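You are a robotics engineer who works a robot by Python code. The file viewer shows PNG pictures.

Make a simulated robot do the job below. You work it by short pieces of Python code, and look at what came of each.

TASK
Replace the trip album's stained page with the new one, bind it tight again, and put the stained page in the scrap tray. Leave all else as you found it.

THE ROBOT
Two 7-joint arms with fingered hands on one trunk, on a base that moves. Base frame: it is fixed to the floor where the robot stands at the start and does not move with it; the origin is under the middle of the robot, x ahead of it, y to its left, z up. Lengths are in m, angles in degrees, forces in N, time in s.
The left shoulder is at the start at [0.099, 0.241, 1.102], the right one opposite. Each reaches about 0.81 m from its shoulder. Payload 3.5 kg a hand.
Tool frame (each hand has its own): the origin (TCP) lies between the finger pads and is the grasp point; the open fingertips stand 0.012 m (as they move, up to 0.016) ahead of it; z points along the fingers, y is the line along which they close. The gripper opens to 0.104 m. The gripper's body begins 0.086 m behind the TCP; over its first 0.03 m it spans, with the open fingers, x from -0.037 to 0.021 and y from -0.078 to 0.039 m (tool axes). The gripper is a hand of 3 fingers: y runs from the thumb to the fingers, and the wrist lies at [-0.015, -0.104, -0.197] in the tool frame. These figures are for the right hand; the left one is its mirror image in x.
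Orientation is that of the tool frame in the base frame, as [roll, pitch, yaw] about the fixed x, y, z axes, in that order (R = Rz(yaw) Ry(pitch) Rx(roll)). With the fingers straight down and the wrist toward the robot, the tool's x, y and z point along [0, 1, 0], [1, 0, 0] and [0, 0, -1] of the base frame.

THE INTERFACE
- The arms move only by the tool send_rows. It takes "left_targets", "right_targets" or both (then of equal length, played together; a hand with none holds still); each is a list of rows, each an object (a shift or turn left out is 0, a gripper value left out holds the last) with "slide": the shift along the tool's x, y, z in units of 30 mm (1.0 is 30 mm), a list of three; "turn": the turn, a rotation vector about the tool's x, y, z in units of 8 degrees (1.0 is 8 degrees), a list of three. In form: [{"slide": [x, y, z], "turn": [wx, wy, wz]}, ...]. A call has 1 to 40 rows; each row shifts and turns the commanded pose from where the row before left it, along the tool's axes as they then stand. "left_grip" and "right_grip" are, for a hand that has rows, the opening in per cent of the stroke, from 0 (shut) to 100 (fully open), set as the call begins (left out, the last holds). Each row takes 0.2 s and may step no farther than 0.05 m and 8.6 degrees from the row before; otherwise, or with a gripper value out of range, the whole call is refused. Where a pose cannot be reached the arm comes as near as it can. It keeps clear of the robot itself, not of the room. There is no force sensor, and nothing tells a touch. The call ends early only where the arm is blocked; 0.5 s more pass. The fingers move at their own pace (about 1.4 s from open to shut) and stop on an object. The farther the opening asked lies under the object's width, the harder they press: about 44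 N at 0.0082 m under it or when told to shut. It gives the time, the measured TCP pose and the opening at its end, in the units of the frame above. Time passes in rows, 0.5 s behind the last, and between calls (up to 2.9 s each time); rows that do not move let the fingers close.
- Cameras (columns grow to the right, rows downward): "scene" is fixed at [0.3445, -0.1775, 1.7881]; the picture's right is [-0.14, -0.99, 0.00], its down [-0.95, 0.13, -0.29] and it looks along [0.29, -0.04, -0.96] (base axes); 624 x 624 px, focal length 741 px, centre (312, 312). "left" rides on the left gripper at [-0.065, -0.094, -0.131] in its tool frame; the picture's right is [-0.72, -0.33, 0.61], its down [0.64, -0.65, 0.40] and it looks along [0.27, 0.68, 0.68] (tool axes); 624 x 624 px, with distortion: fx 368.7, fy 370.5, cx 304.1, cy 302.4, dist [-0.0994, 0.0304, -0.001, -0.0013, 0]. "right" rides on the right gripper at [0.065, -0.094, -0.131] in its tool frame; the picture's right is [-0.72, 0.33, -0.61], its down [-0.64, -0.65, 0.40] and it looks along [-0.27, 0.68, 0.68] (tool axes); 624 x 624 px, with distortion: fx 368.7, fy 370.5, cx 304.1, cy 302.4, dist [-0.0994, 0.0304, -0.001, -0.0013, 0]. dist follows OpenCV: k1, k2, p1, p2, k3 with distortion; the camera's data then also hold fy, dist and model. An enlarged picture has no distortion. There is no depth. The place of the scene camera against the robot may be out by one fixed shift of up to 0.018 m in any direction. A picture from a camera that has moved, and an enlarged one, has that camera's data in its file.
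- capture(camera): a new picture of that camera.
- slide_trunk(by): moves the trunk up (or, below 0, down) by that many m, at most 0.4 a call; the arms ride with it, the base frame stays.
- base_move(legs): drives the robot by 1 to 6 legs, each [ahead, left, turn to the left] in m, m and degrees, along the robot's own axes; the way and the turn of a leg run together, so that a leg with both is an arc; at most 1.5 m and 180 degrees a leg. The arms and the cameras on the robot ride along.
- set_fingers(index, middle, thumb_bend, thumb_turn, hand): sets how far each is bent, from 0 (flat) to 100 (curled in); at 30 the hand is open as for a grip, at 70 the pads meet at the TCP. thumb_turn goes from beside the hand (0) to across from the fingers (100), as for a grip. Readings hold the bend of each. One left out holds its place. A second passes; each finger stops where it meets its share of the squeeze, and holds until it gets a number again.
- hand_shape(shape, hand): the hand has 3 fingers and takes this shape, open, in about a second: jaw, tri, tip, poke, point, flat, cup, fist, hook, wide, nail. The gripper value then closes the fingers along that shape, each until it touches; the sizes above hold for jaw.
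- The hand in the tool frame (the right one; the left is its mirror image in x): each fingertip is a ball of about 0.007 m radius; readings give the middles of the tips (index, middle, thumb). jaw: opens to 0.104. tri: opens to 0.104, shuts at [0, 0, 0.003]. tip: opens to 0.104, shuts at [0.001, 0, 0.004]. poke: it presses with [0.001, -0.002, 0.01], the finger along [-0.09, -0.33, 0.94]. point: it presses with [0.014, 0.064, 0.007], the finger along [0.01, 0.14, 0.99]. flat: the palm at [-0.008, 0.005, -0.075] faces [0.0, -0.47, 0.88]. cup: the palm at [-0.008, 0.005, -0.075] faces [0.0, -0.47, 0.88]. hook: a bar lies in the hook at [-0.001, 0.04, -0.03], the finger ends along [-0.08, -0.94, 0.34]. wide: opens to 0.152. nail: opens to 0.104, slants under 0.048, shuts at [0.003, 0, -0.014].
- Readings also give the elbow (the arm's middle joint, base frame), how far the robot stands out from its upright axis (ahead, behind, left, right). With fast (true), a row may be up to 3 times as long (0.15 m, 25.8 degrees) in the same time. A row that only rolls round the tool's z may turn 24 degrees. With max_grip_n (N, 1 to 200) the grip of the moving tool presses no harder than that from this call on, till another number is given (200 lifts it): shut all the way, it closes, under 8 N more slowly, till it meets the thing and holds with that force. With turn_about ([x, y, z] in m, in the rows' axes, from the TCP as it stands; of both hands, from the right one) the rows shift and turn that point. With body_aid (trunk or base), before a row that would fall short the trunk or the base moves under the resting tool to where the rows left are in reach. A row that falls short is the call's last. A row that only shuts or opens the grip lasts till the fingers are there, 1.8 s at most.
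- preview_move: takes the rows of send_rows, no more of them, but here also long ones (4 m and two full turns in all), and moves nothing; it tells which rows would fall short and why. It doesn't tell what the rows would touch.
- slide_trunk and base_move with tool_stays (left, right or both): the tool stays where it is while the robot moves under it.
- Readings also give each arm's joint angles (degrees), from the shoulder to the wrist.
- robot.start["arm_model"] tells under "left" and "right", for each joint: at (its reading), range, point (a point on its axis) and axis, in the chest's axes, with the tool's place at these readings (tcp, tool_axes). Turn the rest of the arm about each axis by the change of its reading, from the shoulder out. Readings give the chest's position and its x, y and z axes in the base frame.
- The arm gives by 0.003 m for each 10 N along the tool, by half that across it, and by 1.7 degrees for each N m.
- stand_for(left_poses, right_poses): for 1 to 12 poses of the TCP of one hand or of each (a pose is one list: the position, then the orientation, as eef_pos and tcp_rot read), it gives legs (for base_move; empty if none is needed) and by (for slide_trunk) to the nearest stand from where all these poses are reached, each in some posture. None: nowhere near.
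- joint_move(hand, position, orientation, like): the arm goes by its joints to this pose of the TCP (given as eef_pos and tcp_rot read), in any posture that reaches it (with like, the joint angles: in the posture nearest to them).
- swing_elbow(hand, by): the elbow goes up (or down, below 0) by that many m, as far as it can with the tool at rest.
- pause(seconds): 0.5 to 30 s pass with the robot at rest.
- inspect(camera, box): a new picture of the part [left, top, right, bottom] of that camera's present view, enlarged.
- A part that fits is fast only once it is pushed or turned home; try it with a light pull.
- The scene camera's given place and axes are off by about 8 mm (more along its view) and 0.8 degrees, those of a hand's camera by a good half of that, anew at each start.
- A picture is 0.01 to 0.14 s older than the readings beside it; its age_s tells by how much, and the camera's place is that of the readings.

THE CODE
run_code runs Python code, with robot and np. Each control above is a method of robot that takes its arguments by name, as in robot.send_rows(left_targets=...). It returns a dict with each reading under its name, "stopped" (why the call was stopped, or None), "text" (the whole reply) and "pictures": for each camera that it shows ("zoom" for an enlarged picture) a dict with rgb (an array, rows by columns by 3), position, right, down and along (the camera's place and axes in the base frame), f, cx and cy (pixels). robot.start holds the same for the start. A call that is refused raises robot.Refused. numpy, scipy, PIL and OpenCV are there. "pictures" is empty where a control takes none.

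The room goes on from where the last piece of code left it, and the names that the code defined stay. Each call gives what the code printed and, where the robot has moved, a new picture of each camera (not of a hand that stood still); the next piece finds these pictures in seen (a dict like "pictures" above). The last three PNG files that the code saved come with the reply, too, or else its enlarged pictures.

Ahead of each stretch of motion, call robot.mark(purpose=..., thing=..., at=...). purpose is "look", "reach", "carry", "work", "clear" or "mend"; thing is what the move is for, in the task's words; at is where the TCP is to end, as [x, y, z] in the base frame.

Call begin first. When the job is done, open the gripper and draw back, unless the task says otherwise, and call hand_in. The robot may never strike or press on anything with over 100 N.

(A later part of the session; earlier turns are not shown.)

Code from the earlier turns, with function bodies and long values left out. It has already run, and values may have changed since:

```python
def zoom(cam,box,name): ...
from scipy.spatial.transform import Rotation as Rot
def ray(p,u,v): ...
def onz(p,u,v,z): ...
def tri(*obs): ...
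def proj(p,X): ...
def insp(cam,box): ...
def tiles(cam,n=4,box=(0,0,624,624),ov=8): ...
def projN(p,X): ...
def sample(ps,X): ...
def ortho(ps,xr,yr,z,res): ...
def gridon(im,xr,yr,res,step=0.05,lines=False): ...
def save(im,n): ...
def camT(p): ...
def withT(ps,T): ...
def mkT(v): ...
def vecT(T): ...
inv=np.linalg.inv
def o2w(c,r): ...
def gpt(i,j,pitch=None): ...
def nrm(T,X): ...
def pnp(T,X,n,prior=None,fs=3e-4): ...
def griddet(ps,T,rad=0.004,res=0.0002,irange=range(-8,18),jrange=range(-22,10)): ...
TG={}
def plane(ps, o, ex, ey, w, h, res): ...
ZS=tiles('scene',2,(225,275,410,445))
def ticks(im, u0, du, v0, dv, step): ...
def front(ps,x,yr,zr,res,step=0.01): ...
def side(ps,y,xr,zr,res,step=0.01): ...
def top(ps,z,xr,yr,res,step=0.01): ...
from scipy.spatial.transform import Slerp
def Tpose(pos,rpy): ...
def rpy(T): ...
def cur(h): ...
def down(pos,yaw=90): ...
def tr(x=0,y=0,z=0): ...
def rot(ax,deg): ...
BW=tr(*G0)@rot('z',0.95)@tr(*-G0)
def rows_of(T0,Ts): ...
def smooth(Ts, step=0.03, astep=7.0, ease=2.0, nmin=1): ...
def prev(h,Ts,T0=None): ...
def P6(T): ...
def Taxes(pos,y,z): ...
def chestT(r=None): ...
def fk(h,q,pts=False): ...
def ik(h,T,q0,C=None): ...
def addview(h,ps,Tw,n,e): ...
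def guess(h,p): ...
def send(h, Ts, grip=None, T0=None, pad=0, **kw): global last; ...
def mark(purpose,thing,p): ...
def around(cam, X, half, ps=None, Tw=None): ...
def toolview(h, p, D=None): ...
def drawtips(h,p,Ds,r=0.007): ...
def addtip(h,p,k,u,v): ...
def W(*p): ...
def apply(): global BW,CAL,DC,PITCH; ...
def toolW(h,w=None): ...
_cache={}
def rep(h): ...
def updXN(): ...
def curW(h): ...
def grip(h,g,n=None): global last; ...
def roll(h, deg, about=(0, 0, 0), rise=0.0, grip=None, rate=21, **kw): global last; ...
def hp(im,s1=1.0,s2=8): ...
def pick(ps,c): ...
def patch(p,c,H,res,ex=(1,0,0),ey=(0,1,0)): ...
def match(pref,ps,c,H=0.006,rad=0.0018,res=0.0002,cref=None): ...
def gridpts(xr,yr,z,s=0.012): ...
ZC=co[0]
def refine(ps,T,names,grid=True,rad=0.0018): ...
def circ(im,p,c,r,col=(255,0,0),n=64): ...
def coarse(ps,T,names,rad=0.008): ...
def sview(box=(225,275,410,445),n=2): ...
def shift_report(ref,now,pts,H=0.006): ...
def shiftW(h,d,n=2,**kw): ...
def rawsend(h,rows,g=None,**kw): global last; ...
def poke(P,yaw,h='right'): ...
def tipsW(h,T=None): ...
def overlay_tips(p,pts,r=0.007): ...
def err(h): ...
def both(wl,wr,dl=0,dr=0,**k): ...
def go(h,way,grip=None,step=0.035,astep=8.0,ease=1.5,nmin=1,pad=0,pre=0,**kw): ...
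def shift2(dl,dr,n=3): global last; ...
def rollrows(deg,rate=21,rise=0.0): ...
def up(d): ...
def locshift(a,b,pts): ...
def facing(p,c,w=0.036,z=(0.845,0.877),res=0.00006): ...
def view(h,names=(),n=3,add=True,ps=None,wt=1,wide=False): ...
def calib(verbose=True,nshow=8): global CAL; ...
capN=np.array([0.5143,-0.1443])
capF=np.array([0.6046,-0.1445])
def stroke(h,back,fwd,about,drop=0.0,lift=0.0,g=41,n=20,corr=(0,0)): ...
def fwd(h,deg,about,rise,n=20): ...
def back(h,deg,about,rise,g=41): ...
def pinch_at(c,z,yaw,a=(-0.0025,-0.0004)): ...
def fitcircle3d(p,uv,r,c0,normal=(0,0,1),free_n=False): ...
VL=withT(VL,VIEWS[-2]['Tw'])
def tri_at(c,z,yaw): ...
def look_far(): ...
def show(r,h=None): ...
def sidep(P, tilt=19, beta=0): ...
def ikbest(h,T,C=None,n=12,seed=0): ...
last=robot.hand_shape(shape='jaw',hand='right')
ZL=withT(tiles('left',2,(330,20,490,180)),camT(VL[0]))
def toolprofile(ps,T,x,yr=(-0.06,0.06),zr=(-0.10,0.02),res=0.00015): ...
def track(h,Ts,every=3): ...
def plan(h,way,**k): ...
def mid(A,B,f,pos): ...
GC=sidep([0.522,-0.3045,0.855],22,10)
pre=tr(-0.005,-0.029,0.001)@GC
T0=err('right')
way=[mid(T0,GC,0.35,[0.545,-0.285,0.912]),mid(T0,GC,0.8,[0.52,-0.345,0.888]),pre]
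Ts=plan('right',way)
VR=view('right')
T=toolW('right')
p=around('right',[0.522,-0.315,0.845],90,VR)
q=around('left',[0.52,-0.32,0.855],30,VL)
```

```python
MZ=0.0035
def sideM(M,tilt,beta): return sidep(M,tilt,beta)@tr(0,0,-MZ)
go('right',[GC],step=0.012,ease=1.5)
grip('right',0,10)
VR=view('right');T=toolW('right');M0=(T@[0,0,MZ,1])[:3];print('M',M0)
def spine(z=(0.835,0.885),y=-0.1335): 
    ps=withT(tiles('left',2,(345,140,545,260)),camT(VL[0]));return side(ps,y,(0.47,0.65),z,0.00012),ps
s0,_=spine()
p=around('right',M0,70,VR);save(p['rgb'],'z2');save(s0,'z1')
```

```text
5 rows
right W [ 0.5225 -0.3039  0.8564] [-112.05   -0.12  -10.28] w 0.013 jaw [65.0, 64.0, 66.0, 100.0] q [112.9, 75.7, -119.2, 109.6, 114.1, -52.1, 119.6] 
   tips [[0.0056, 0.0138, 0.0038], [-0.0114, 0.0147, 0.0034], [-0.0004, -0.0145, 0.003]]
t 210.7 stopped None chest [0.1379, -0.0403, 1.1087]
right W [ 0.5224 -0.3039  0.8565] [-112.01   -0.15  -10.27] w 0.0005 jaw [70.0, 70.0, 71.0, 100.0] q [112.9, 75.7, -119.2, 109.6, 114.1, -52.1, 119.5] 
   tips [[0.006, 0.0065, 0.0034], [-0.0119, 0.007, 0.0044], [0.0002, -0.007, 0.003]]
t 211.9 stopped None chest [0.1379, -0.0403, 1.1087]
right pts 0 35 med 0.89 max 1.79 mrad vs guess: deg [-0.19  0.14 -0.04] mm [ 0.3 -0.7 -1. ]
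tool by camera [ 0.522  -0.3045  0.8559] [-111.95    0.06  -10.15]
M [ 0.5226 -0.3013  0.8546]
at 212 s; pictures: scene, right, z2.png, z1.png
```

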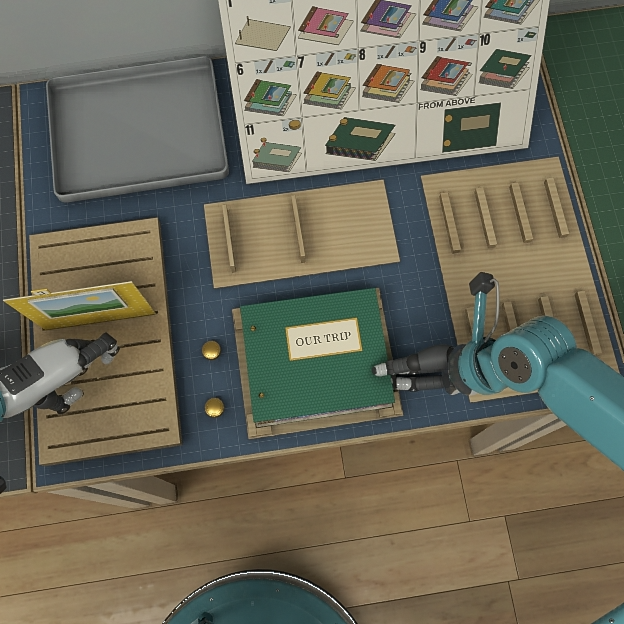

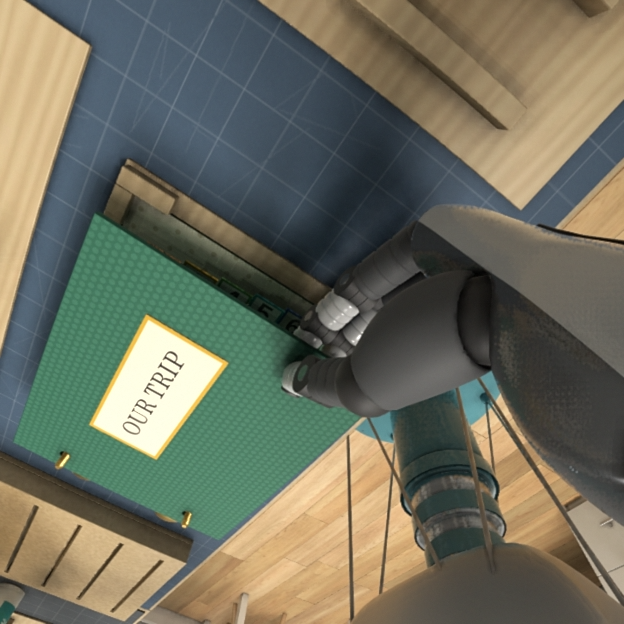

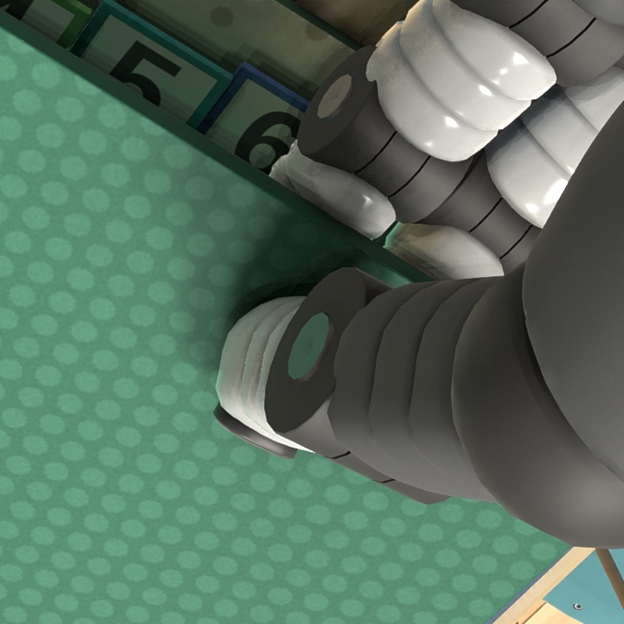

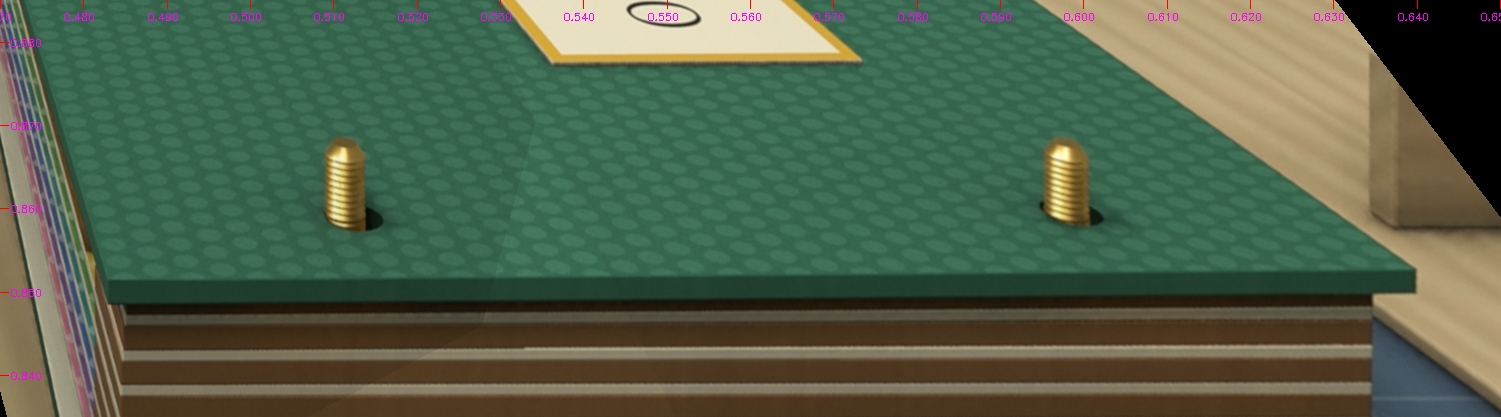

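```python
mark('carry','cover: off the posts and to its rest',[0.703,-0.275,0.84])
M1=M0+[-0.0007,0.0003,0.014]
go('right',[sideM(M1,0,10)],step=0.004,astep=5,ease=1)
grip('right',0,40)
VR=view('right')
s1,ps=spine();save(s1,'z1')
```

```text
6 rows
right W [ 0.5194 -0.3042  0.8679] [-90.28  -0.31  -9.98] w 0.0001 jaw [70.0, 70.0, 70.0, 100.0] q [99.3, 78.7, -113.4, 101.3, 145.8, -48.6, 85.9] 
   tips [[0.0063, 0.0053, 0.0033], [-0.0111, 0.0064, 0.0038], [0.0002, -0.007, 0.003]]
t 214.1 stopped None chest [0.1379, -0.0404, 1.1087]
right W [ 0.5192 -0.3041  0.8678] [-90.27  -0.28  -9.97] w 0.0001 jaw [71.0, 70.0, 70.0, 100.0] q [99.2, 78.7, -113.5, 101.3, 145.8, -48.6, 85.9] 
   tips [[0.0059, 0.0052, 0.0034], [-0.0105, 0.0049, 0.0034], [-0.0002, -0.0058, 0.0019]]
t 214.8 stopped None chest [0.1379, -0.0404, 1.1087]
right pts 0 21 med 0.80 max 2.72 mrad vs guess: deg [-0.09  0.07  0.03] mm [0.6 0.1 0.3]
tool by camera [ 0.5195 -0.304   0.8682] [-90.26  -0.18  -9.91]
at 215 s; pictures: scene, right, z1.png
```

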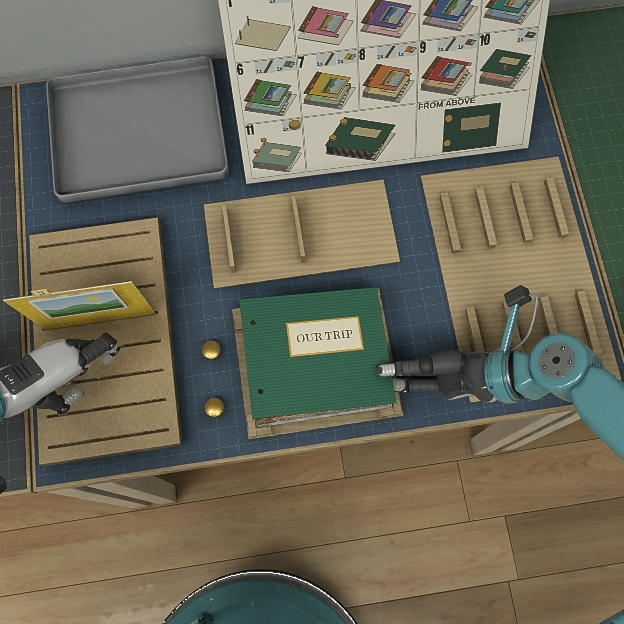

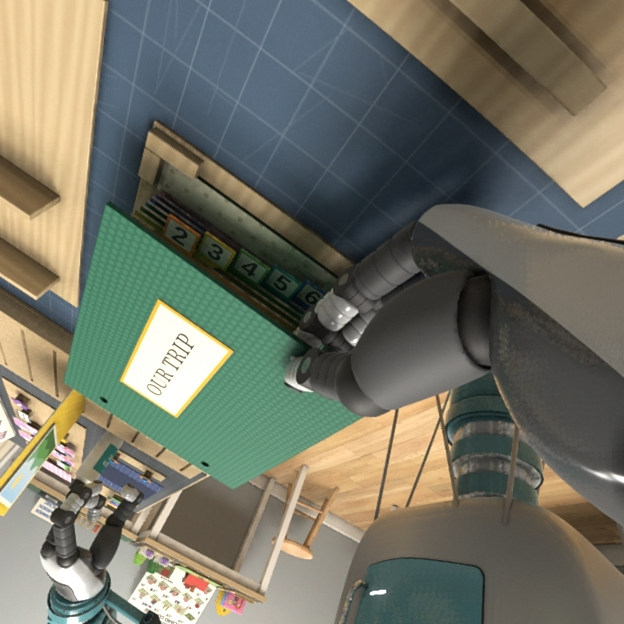

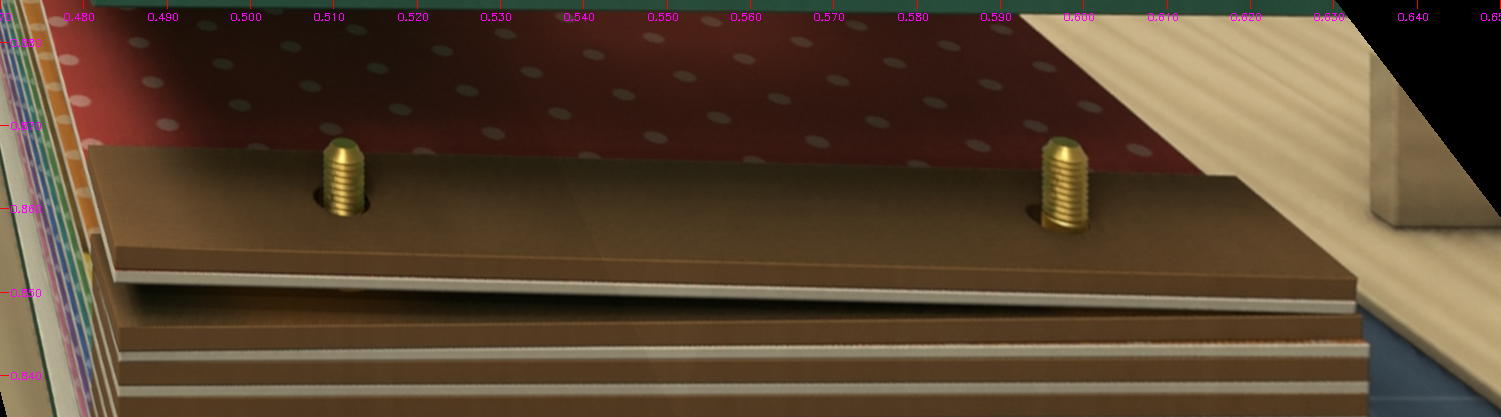

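```python
a=insp('right',[240,270,400,430]);b=insp('right',[90,150,290,350]);c=insp('left',[340,20,580,260]);d=insp('scene',[330,340,434,444])
save(np.vstack([np.hstack([a['rgb'],b['rgb']]),np.hstack([c['rgb'],d['rgb']])]),'z1')
save(insp('left',[470,60,560,150])['rgb'],'z2')
```

```text
at 215 s; pictures: z1.png, z2.png
```

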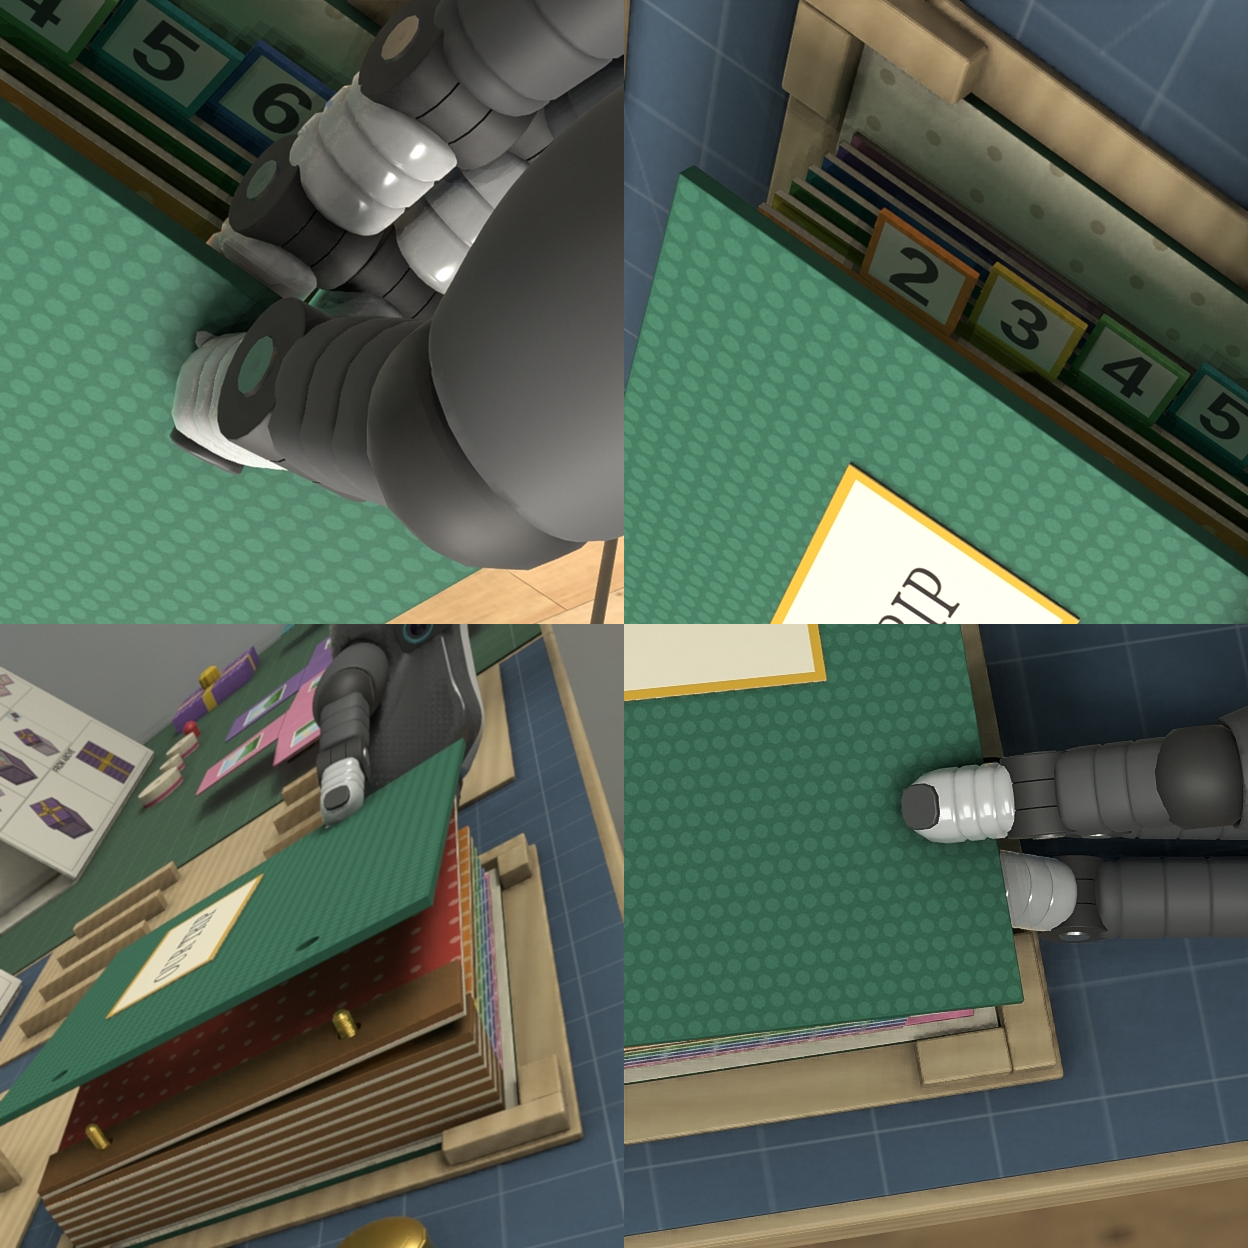

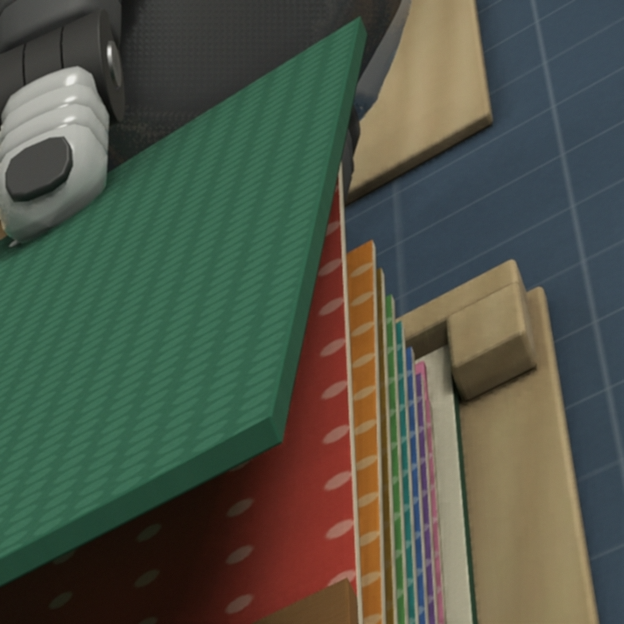

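```python
mark('mend','let the red page slide off the fingertip',M1+[0,-0.01,-0.005])
T0=err('right')
go('right',[tr(0,-0.002,-0.005)@T0,tr(0,-0.010,-0.006)@T0],step=0.003,ease=1)
VR=view('right')
ZS_=withT(ZS,TG['S'])
COV0=tr(0.5588,-0.1445,ZC)
def objpose(ps,T,ref,Tref,pts,its=3,H=0.006,rad=0.0018,thr=0.7,verbose=True):
    # pose of a flat thing from its texture; pts in its own frame (z=0 on its face)
    for it in range(its):
        a=withT(ref,inv(Tref)@camT(ref[0]));Tc=inv(T)@camT(ps[0]);b=withT(ps,Tc);X=[];n=[]
        for c in pts:
            m=match(a,b,c,H=H,rad=rad)
            if m and m[1]>thr: X.append(c);n.append(nrm(Tc,c+np.r_[m[0],0])[0])
        if len(X)<5: print('few',len(X));return T
        Tc,e=pnp(Tc,np.array(X),np.array(n));T=camT(ps[0])@inv(Tc)
    if verbose: print('obj pts',len(X),'med %.2f'%(np.median(e)*1e3),T[:3,3],rpy(T).round(2))
    return T
def objpnp(p,uv,X,T):
    Tc=inv(T)@camT(p);n=np.array([nrm(camT(p),sum(ray(p,u,v)))[0] for u,v in uv]);Tc,e=pnp(Tc,np.array(X,float),n,fs=3e-3);print('pnp',(e*1e3).round(1));return camT(p)@inv(Tc)
full=withT(_cache[('right',last['clock'])],camT(VR[0]))
Tc=objpnp(full,[(106,207),(66,383),(233,487),(160,300),(232,352),(177,416),(121,380)],[[0.078,-0.1688,0],[0.078,0.0135,0],[-0.078,0.0135,0],[0.0402,-0.1373,0],[-0.0054,-0.1373,0],[-0.0054,-0.042,0],[0.0402,-0.042,0]],tr(0.56,-0.15,0.88))
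print(Tc[:3,3],rpy(Tc))
CPTS=gridpts((-0.068,0.068),(-0.158,0.0),0,0.015)
Tc=objpose(VR,Tc,ZS_,COV0,CPTS)
INH=inv(toolW('right'))@Tc;print(INH)
s1,ps=spine();save(s1,'z1')
```

```text
6 rows
right W [ 0.5207 -0.313   0.8622] [-90.22  -0.25 -10.04] w 0.0001 jaw [71.0, 71.0, 70.0, 100.0] q [97.9, 78.5, -113.1, 99.0, 147.0, -49.7, 83.5] 
   tips [[0.0059, 0.0052, 0.0034], [-0.0116, 0.0051, 0.0029], [-0.0002, -0.0058, 0.0019]]
t 216.6 stopped None chest [0.138, -0.0404, 1.1087]
right pts 0 21 med 0.75 max 1.19 mrad vs guess: deg [-0.05  0.14 -0.02] mm [ 0.3  0.3 -0.8]
tool by camera [ 0.5206 -0.3129  0.8615] [-90.27  -0.18  -9.92]
pnp [2.8 2.4 1.  5.4 3.  2.8 0.7]
[ 0.56   -0.1509  0.877 ] [ 5.878   0.9994 -0.9257]
obj pts 70 med 2.37 [ 0.5584 -0.1529  0.877 ] [ 5.78  1.89 -0.33]
[[ 0.9854 -0.1622  0.0523  0.0097]
 [ 0.0353 -0.1057 -0.9938 -0.0163]
 [ 0.1667  0.9811 -0.0985  0.1641]
 [ 0.      0.      0.      1.    ]]
at 217 s; pictures: scene, right, z1.png
```

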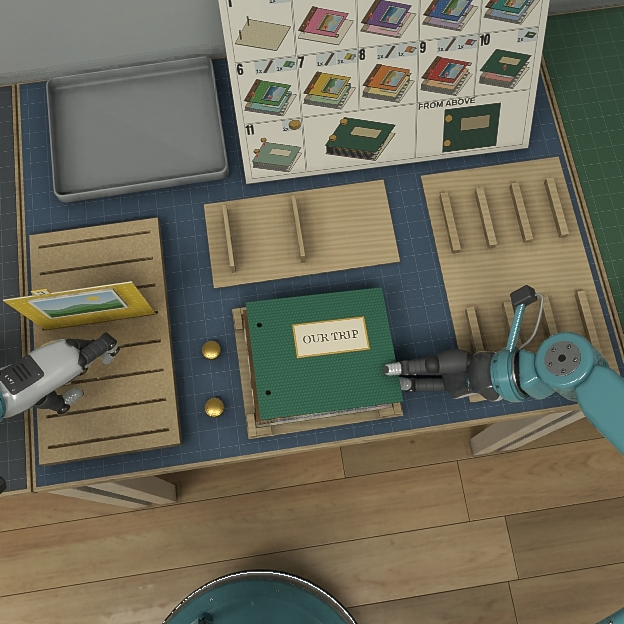

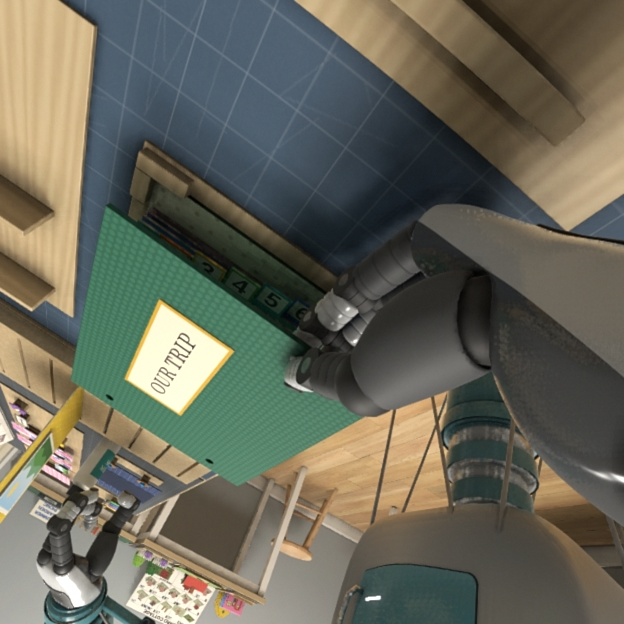

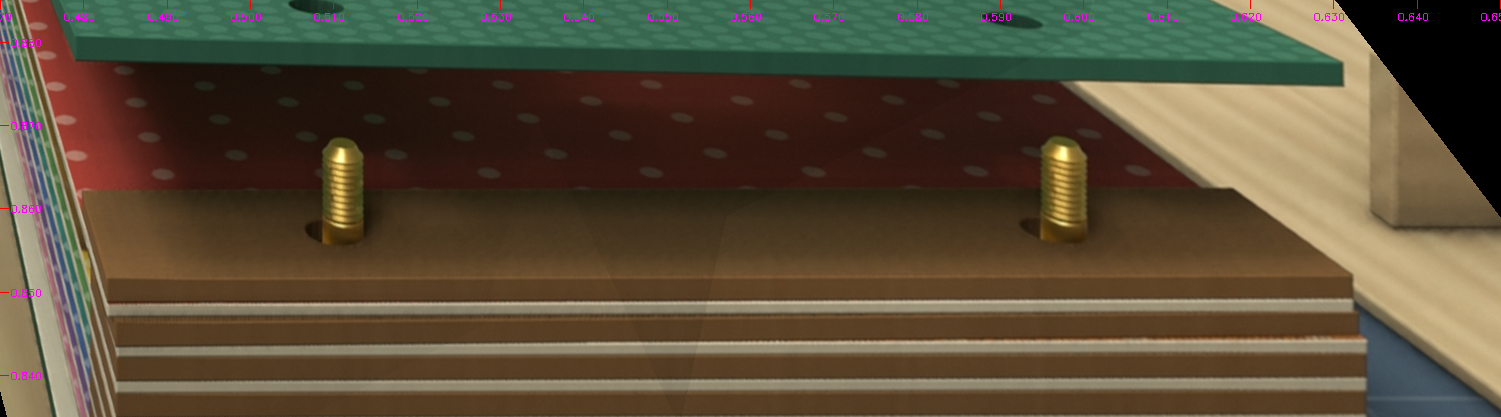

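```python
Mc=(inv(INH)@[0,0,MZ,1])[:3];print('M in cover',Mc)
COVR=tr(0.742,-0.1075,0.8417)
MR=(COVR@np.r_[Mc[:2],-0.00135,1])[:3];print(MR)
mark('carry','cover to its rest',MR)
T0=err('right');Mn=(T0@[0,0,MZ,1])[:3]
way=[sideM(Mn+[0.012,0,0.02],4,10),sideM([0.63,-0.295,0.888],6,10),sideM(MR+[0,0,0.018],8,9.4)]
Ts=plan('right',way,step=0.025);track('right',Ts)
go('right',way,step=0.025)
VR=view('right')
Tc=objpose(VR,toolW('right')@INH,ZS_,COV0,CPTS)
S1=withT(tiles('scene',2,(195,160,405,300)),TG['S'])
save(top(S1,0.855,(0.63,0.85),(-0.33,-0.06),0.0003),'z1')
save(insp('left',[250,150,400,300])['rgb'],'z2')
```

```text
M in cover [-0.0357 -0.1577 -0.0009]
[ 0.7063 -0.2652  0.8404]
11 every row is in reach
0 [ 0.524 -0.313  0.87 ] [ 73.  79. -81.  99. 137. -54.  92.] 0.0 27
3 [ 0.58  -0.308  0.887] [ 56.  66. -47.  90. 118. -70. 107.] 0.0 45
6 [ 0.645 -0.294  0.887] [ 66.  52. -49.  72. 111. -77. 107.] 0.0 38
9 [ 0.699 -0.272  0.863] [ 74.  38. -53.  51. 106. -80. 100.] 0.0 35
10 [ 0.706 -0.269  0.859] [ 75.  36. -52.  48. 105. -80.  98.] 0.0 35
11 rows
right W [ 0.7062 -0.2699  0.8603] [-97.41  -0.2   -9.37] w 0.0001 jaw [71.0, 71.0, 70.0, 100.0] q [92.3, 40.9, -97.1, 49.4, 140.9, -66.8, 90.1] 
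   tips [[0.0059, 0.0052, 0.0034], [-0.0116, 0.0051, 0.0029], [-0.0002, -0.0058, 0.0019]]
t 219.9 stopped None chest [0.1385, -0.0401, 1.1067]
right pts 0 14 med 0.39 max 1.40 mrad vs guess: deg [ 0.05  0.08 -0.01] mm [-0.9  0.3  0.5]
tool by camera [ 0.7052 -0.2698  0.8606] [-97.49  -0.2   -9.33]
obj pts 71 med 2.40 [ 0.7409 -0.1088  0.8544] [-1.75  3.23  0.17]
at 220 s; pictures: scene, right, z1.png, z2.png
```

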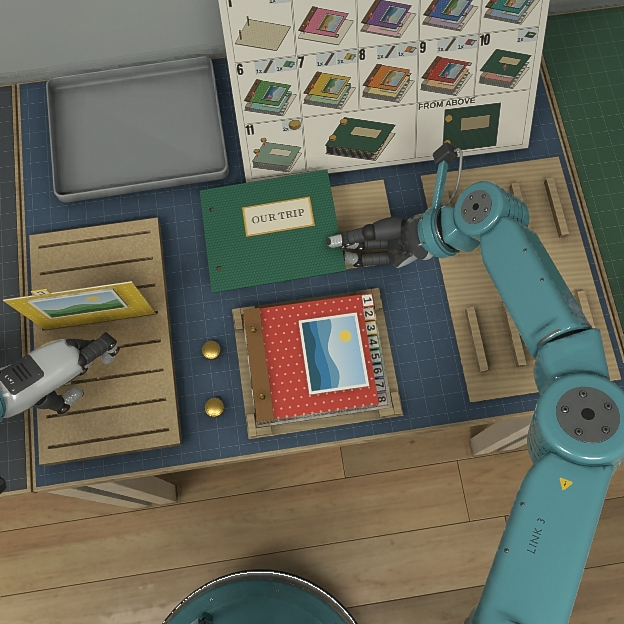

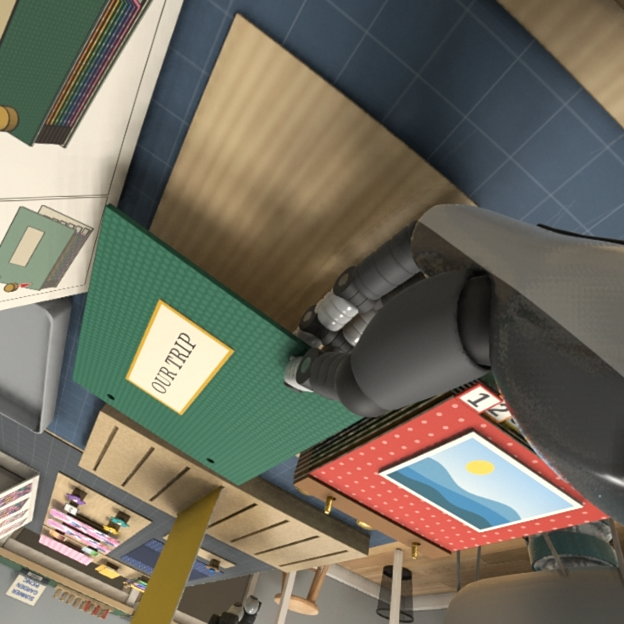

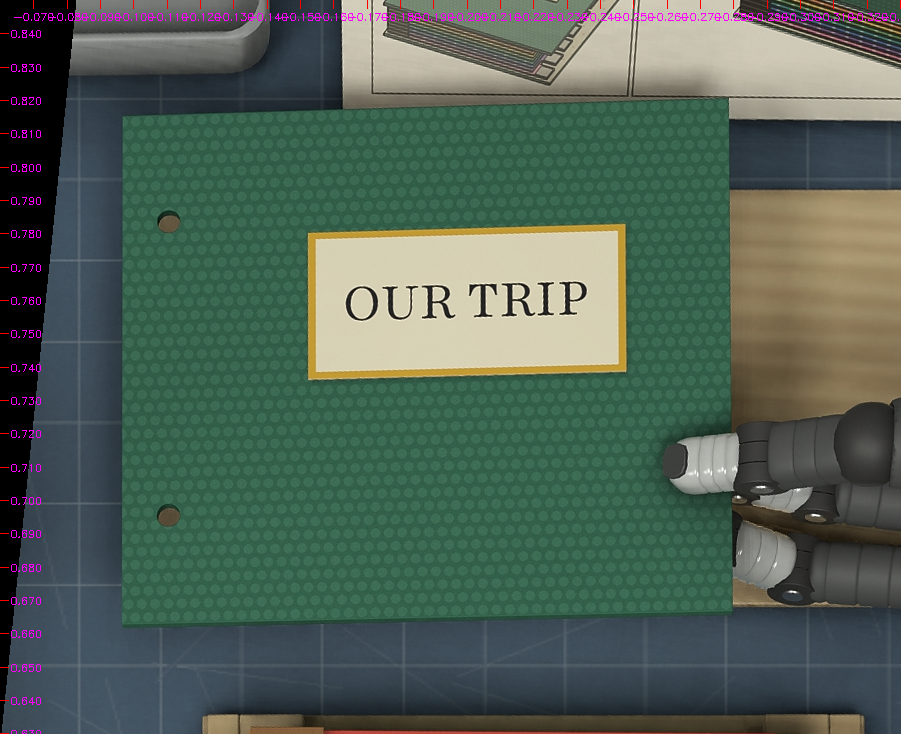

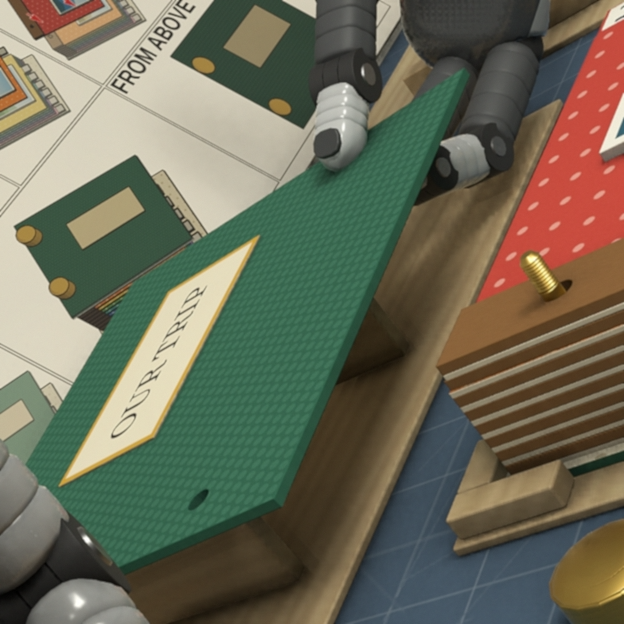

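```python
T0=err('right');Mn=(T0@[0,0,MZ,1])[:3]
Mt=np.r_[Mn[:2]+[0.0005,0.0005],0.8405]
go('right',[sideM(Mt+[0,0,0.006],16,9.4),sideM(Mt,22,9.4)],grip=0,step=0.006,astep=4,ease=1,max_grip_n=14)
mark('clear','cover',[0.68,-0.33,0.90])
grip('right',13)
T0=curW('right')
go('right',[tr(-0.004,-0.026,0.002)@T0,sidep([0.665,-0.335,0.885],24,10),sidep([0.625,-0.335,0.90],25,10)],step=0.02)
last=robot.hand_shape(shape='tip',hand='right');show(last,'right')
VR=view('right')
S1=sview();S2=withT(tiles('scene',2,(195,160,405,300)),TG['S'])
save(top(S1,0.8487,(0.47,0.65),(-0.33,-0.12),0.00018),'z1')
save(top(S2,0.8417,(0.63,0.85),(-0.33,-0.06),0.0003),'z2')
```

```text
5 rows
right W [ 0.7068 -0.2695  0.8428] [-112.5    -0.11   -9.33] w 0.0001 jaw [70.0, 70.0, 70.0, 100.0] q [98.7, 38.5, -104.9, 54.2, 128.8, -64.3, 102.2] 
   tips [[0.0054, 0.0057, 0.004], [-0.0106, 0.0071, 0.0042], [-0.001, -0.0071, 0.0023]]
t 221.4 stopped None chest [0.1383, -0.0399, 1.1067]
right W [ 0.7066 -0.265   0.8475] [-112.82   -0.06   -9.45] w 0.0148 jaw [65.0, 68.0, 64.0, 100.0] q [99.4, 38.2, -105.1, 54.4, 128.7, -64.6, 103.2] 
   tips [[0.006, 0.0143, 0.0044], [-0.0114, 0.0113, 0.0021], [0.0004, -0.0147, 0.0034]]
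t 223.0 stopped None chest [0.1389, -0.0395, 1.1064]
9 rows
right W [ 0.6251 -0.3411  0.8923] [-114.7     0.19  -10.24] w 0.0151 jaw [65.0, 65.0, 64.0, 100.0] q [108.8, 60.8, -107.5, 80.4, 122.2, -66.9, 109.9] 
   tips [[0.006, 0.0143, 0.0044], [-0.0113, 0.0141, 0.0043], [0.0004, -0.0147, 0.0034]]
t 225.3 stopped None chest [0.1391, -0.0404, 1.1082]
right W [ 0.6251 -0.3407  0.8921] [-114.67    0.23  -10.17] w 0.0907 tip [31.0, 91.0, 35.0, 98.0] q [108.7, 60.7, -107.5, 80.3, 122.2, -67.0, 109.8] 
   tips [[0.0005, 0.0582, 0.0024], [-0.0088, -0.0026, -0.0448], [0.0002, -0.0584, 0.0026]]
t 226.2 stopped None chest [0.1391, -0.0403, 1.1082]
right pts 0 30 med 0.47 max 1.28 mrad vs guess: deg [-0.04  0.1   0.03] mm [1.4 0.5 0.1]
tool by camera [ 0.6261 -0.3403  0.8923] [-114.71    0.33  -10.15]
at 230 s; pictures: scene, right, z1.png, z2.png
```

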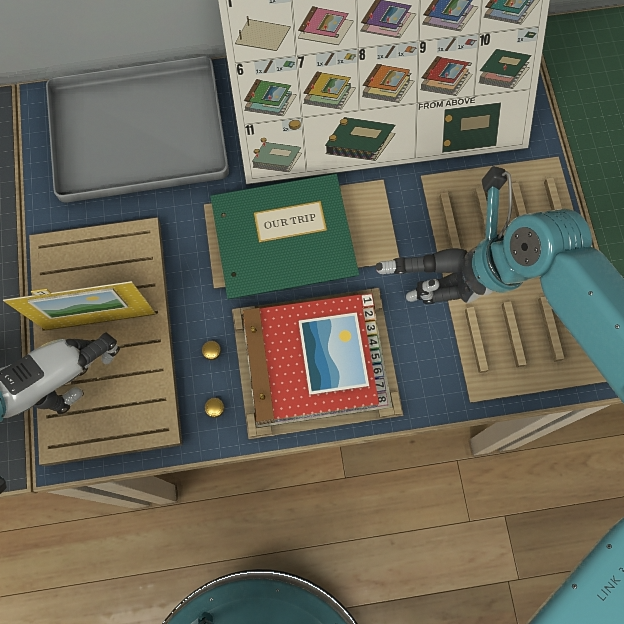

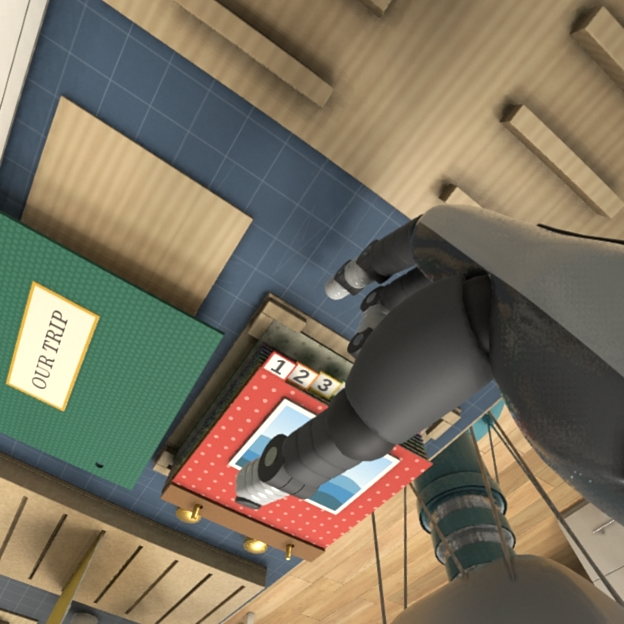

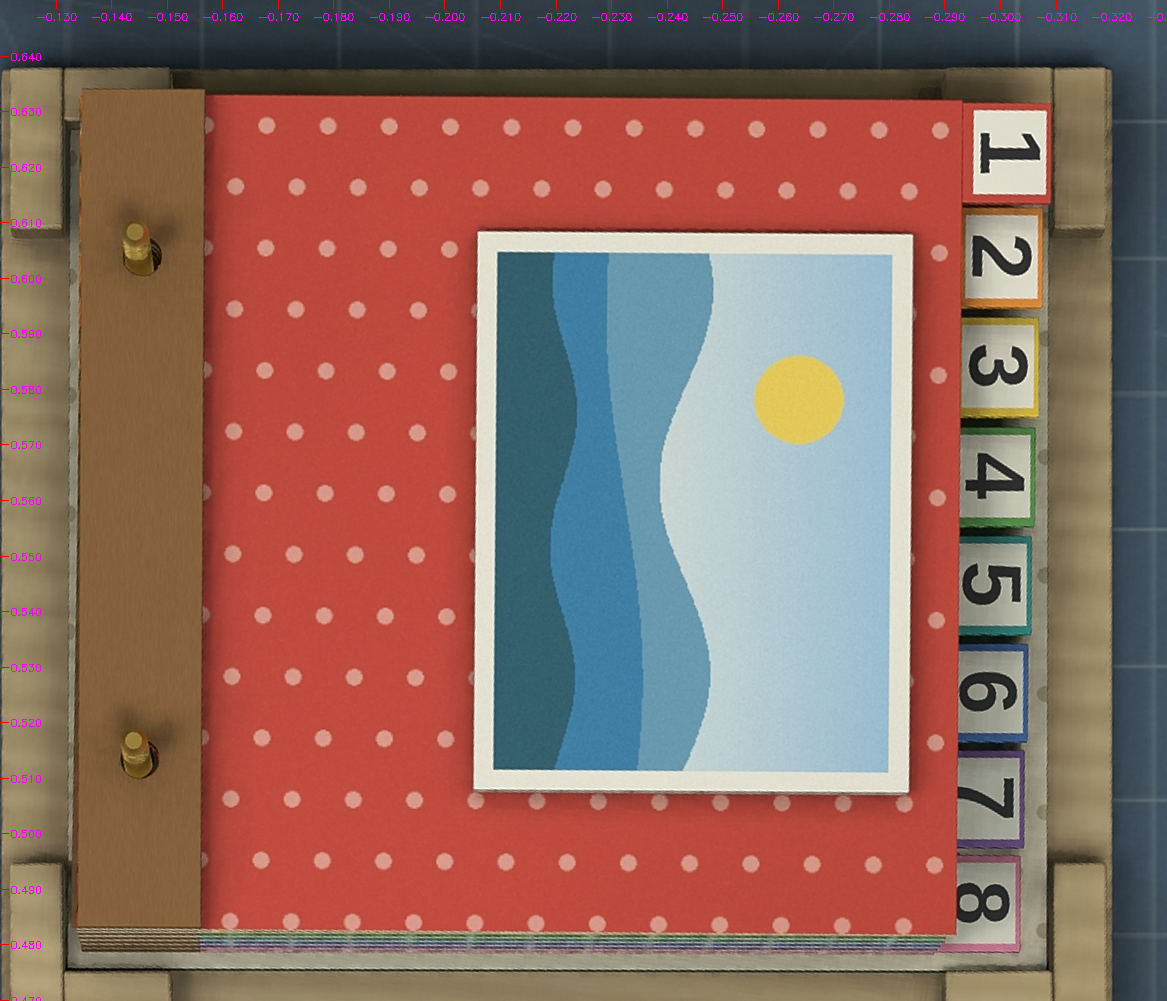

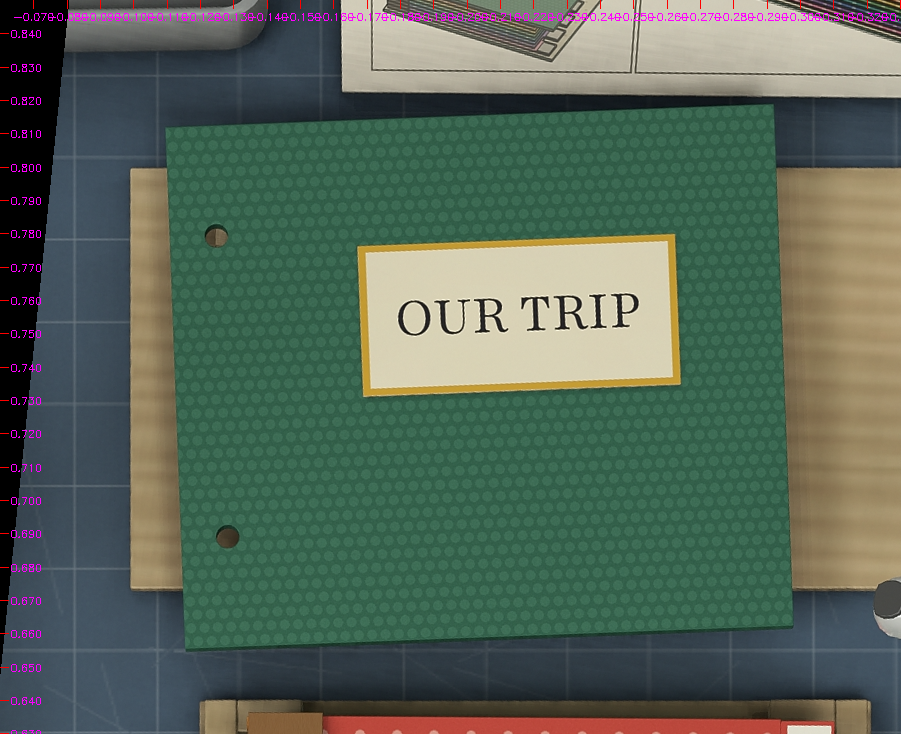

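```python
def trayp(P,tilt,yaw=0):
    # thumb on top, fingers pointing ahead (+x), nose down
    return sidep(P,tilt,90-yaw)
cands={'tab1':sidep([0.6245,-0.303,0.849],25,10),'tab1 lev':sidep([0.6245,-0.303,0.875],4,10),'tab3':sidep([0.586,-0.303,0.84],25,10),'tab3 lev':sidep([0.586,-0.303,0.875],4,10),'cov lev':sidep([0.522,-0.304,0.875],6,10),'rest1':sidep([0.80,-0.303,0.843],25,10),'rest1 lev':sidep([0.80,-0.303,0.87],4,10),'new':down([0.648,0.085,0.975],90),'new up':down([0.648,0.085,1.02],90),'capN40':down([*capN,0.869],40),'capN240':down([*capN,0.869],240),'capF40':down([*capF,0.869],40),'capF240':down([*capF,0.869],240),'tray':trayp([0.87,-0.01,0.85],25)}
C0=chestT()
for sh in ([0.05,0],[0.08,0],[0.08,-0.02]):
    print(sh);C=tr(*sh,0)@C0
    for k,T in cands.items():
        q,e,ea,m=ik('right',BW@T,np.array([95,50,-95,90,110,-60,100. if k not in('capN240','capF240') else -90]),C);print('  %-10s'%k,q.round(0),'err %.1f %.1f marg %.0f'%(e,ea,m))
    print('  left',ik('left',BW@curW('left'),np.array(last['left_joint angles']),C))
save(insp('right',[270,230,430,390])['rgb'],'z1')
```

```text
[0.05, 0]
  tab1       [ 85.  67. -83.  98. 105. -64. 123.] err 0.0 0.0 marg 46
  tab1 lev   [ 68.  69. -67.  91. 127. -61. 102.] err 0.0 0.0 marg 37
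  tab3       [ 82.  73. -84. 107. 103. -61. 125.] err 0.0 0.0 marg 37
  tab3 lev   [ 68.  77. -72. 100. 129. -56. 101.] err 0.0 0.0 marg 35
  cov lev    [ 74.  88. -84. 114. 130. -50. 100.] err 0.0 0.0 marg 30
  rest1      [ 93.  20. -87.  11. 117. -81.  86.] err 3.5 1.1 marg 9
  rest1 lev  [ 88.  25. -68.  11. 121. -84.  79.] err 9.6 3.1 marg 9
  new        [118.  -9. -97.  77.  70. -82.  88.] err 0.0 0.0 marg 14
  new up     [124.  -9. -95.  74.  76. -83.  84.] err 0.0 0.0 marg 14
  capN40     [ 122.   11. -117.  126.   80.  -96.  162.] err 0.0 0.0 marg 10
  capN240    [ 95.  33. -89.  98. 120. -86. -88.] err 0.0 0.0 marg 29
  capF40     [ 117.   15. -114.  109.   74.  -95.  143.] err 0.0 0.0 marg 20
  capF240    [  97.   21.  -89.   68.  122.  -96. -103.] err 0.0 0.0 marg 19
  tray       [  93.  -18. -147.    2.  158.  -47.  172.] err 22.4 24.7 marg 0
  left (array([ 86.7519,  61.8476, -87.7483, 130.382 ,  59.4074, -30.8925,  26.9463]), np.float64(0.00032597428076081367), np.float64(0.00010279898419790747), np.float64(13.617985395662743))
[0.08, 0]
  tab1       [ 84.  72. -84. 105. 104. -62. 125.] err 0.0 0.0 marg 39
  tab1 lev   [ 68.  75. -71.  98. 129. -57. 101.] err 0.0 0.0 marg 35
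  tab3       [ 80.  78. -84. 113. 102. -59. 127.] err 0.0 0.0 marg 31
  tab3 lev   [ 70.  82. -77. 107. 131. -52.  99.] err 0.0 0.0 marg 33
  cov lev    [ 76.  93. -88. 120. 130. -48.  99.] err 0.0 0.0 marg 24
  rest1      [ 88.  35. -77.  42. 106. -78. 101.] err 0.0 0.0 marg 37
  rest1 lev  [ 82.  32. -60.  28. 115. -84.  86.] err 0.0 0.0 marg 26
  new        [120.  -9. -97.  84.  71. -83.  94.] err 0.0 0.0 marg 14
  new up     [126.  -9. -95.  81.  77. -84.  90.] err 0.0 0.0 marg 14
  capN40     [ 123.    9. -117.  131.   83.  -96.  168.] err 0.0 0.0 marg 4
  capN240    [ 95.  36. -89. 106. 119. -83. -84.] err 0.0 0.0 marg 32
  capF40     [ 118.   14. -115.  115.   76.  -96.  149.] err 0.0 0.0 marg 19
  capF240    [ 96.  26. -89.  79. 122. -92. -98.] err 0.0 0.0 marg 23
  tray       [  93.  -18. -147.    2.  157.  -52.  172.] err 29.5 25.6 marg 0
  left (array([ 84.3736,  64.6399, -86.8831, 136.9193,  52.6746, -32.7427,  33.0442]), np.float64(0.0005425370103865351), np.float64(0.00017347611868452335), np.float64(7.080652135470217))
[0.08, -0.02]
  tab1       [ 84.  70. -84. 107. 102. -62. 129.] err 0.0 0.0 marg 37
  tab1 lev   [ 69.  74. -72. 101. 127. -55. 105.] err 0.0 0.0 marg 37
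  tab3       [ 81.  76. -84. 115. 100. -58. 131.] err 0.0 0.0 marg 29
  tab3 lev   [ 70.  81. -77. 109. 128. -50. 103.] err 0.0 0.0 marg 35
  cov lev    [ 75.  92. -87. 123. 126. -45. 103.] err 0.0 0.0 marg 21
  rest1      [ 88.  35. -78.  46. 106. -76. 104.] err 0.0 0.0 marg 39
  rest1 lev  [ 80.  34. -61.  35. 116. -81.  90.] err 0.0 0.0 marg 33
  new        [120. -12. -97.  79.  71. -84.  93.] err 0.0 0.0 marg 11
  new up     [126. -13. -95.  76.  77. -84.  89.] err 0.0 0.0 marg 10
  capN40     [ 123.    5. -116.  128.   85.  -95.  169.] err 0.0 0.0 marg 3
  capN240    [ 94.  32. -89. 104. 119. -82. -82.] err 0.0 0.0 marg 33
  capF40     [ 119.   10. -115.  112.   77.  -96.  149.] err 0.0 0.0 marg 19
  capF240    [ 96.  23. -89.  78. 121. -92. -97.] err 0.0 0.0 marg 23
  tray       [  93.  -20. -147.    2.  158.  -50.  172.] err 28.0 26.7 marg 0
  left (array([ 85.3389,  68.8388, -87.9625, 136.6817,  58.416 , -29.79  ,  26.6238]), np.float64(0.0005245107859038538), np.float64(0.00016310775471237613), np.float64(7.318295914896112))
at 234 s; pictures: z1.png
```

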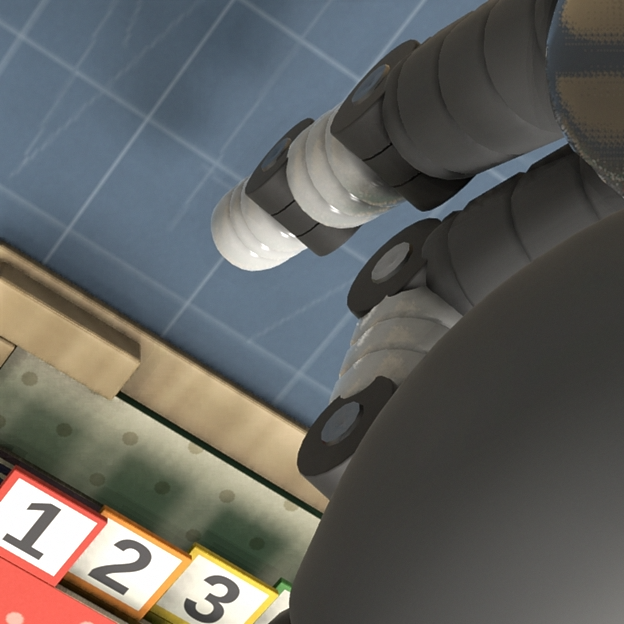

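```python
S3=withT(tiles('scene',2,(195,160,405,300)),TG['S'])
COVP=objpose(S3,tr(0.734,-0.1265,0.8417)@rot('z',2.1),ZS_,COV0,CPTS)
mark('reach',"red page's tab",[0.6245,-0.303,0.849])
last=robot.base_move(legs=[[0.075,0,0]],tool_stays='both');show(last)
GT=sideM([0.6245,-0.2995,0.8487],25,10)
pre=tr(-0.004,-0.024,0.001)@GT
T0=curW('right')
go('right',[tr(-0.002,0.004,-0.01)@T0,pre],grip=10,step=0.008,pre=2)
VL=view('left');VR=view('right');print(pre[:3,3]);tp=tipsW('right');print(tp)
p=around('right',(toolW('right')@[0,0,0,1])[:3],70,VR);q=around('left',tp[0]+[0,0,0.008],26,VL);s=around('scene',tp[0],52)
save(np.hstack([overlay_tips(p,tp),overlay_tips(q,tp),overlay_tips(s,tp)]),'z1')
```

```text
obj pts 93 med 0.03 [ 0.7338 -0.1265  0.8431] [ 0.04 -0.03  2.18]
left W [0.5623 0.0535 0.8928] [160.57   5.27  34.25] w 0.0433 nail [62.0, 93.0, 41.0, 100.0] q [95.9, 63.5, -99.6, 135.8, 49.2, -28.5, 39.3] 
   tips [[-0.0002, 0.0284, -0.0131], [0.0093, -0.0043, -0.0462], [-0.0008, -0.03, -0.015]]
right W [ 0.627  -0.3392  0.8935] [-114.75    0.29  -10.2 ] w 0.0907 tip [31.0, 93.0, 35.0, 97.0] q [110.4, 74.8, -107.4, 101.2, 115.4, -64.9, 117.7] 
   tips [[0.0005, 0.0582, 0.0024], [-0.0084, -0.0039, -0.0471], [-0.0006, -0.059, 0.001]]
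t 238.8 stopped None chest [0.2138, -0.0397, 1.1072]
10 rows
right W [ 0.6192 -0.327   0.8514] [-114.7     0.27  -10.28] w 0.0121 tip [66.0, 93.0, 66.0, 100.0] q [105.0, 73.8, -108.9, 102.8, 112.9, -58.0, 117.8] 
   tips [[0.0007, 0.0115, 0.0038], [-0.0084, -0.0039, -0.0471], [-0.001, -0.0126, 0.0027]]
t 243.1 stopped None chest [0.2143, -0.0397, 1.1071]
left pts 0 32 med 0.24 max 1.58 mrad vs guess: deg [-0.01 -0.06  0.06] mm [ 1.6 -0.1  0.3]
tool by camera [0.5642 0.0534 0.8933] [160.55   5.19  34.26]
right pts 0 20 med 0.46 max 1.32 mrad vs guess: deg [-0.08  0.14 -0.09] mm [ 0.7 -0.5 -0.2]
tool by camera [ 0.6194 -0.3276  0.8512] [-114.71    0.39  -10.13]
[ 0.6199 -0.3266  0.8512]
[[ 0.6198 -0.329   0.8392]
 [ 0.604  -0.3667  0.8745]
 [ 0.6198 -0.3198  0.8616]]
at 243 s; pictures: scene, right, z1.png
```

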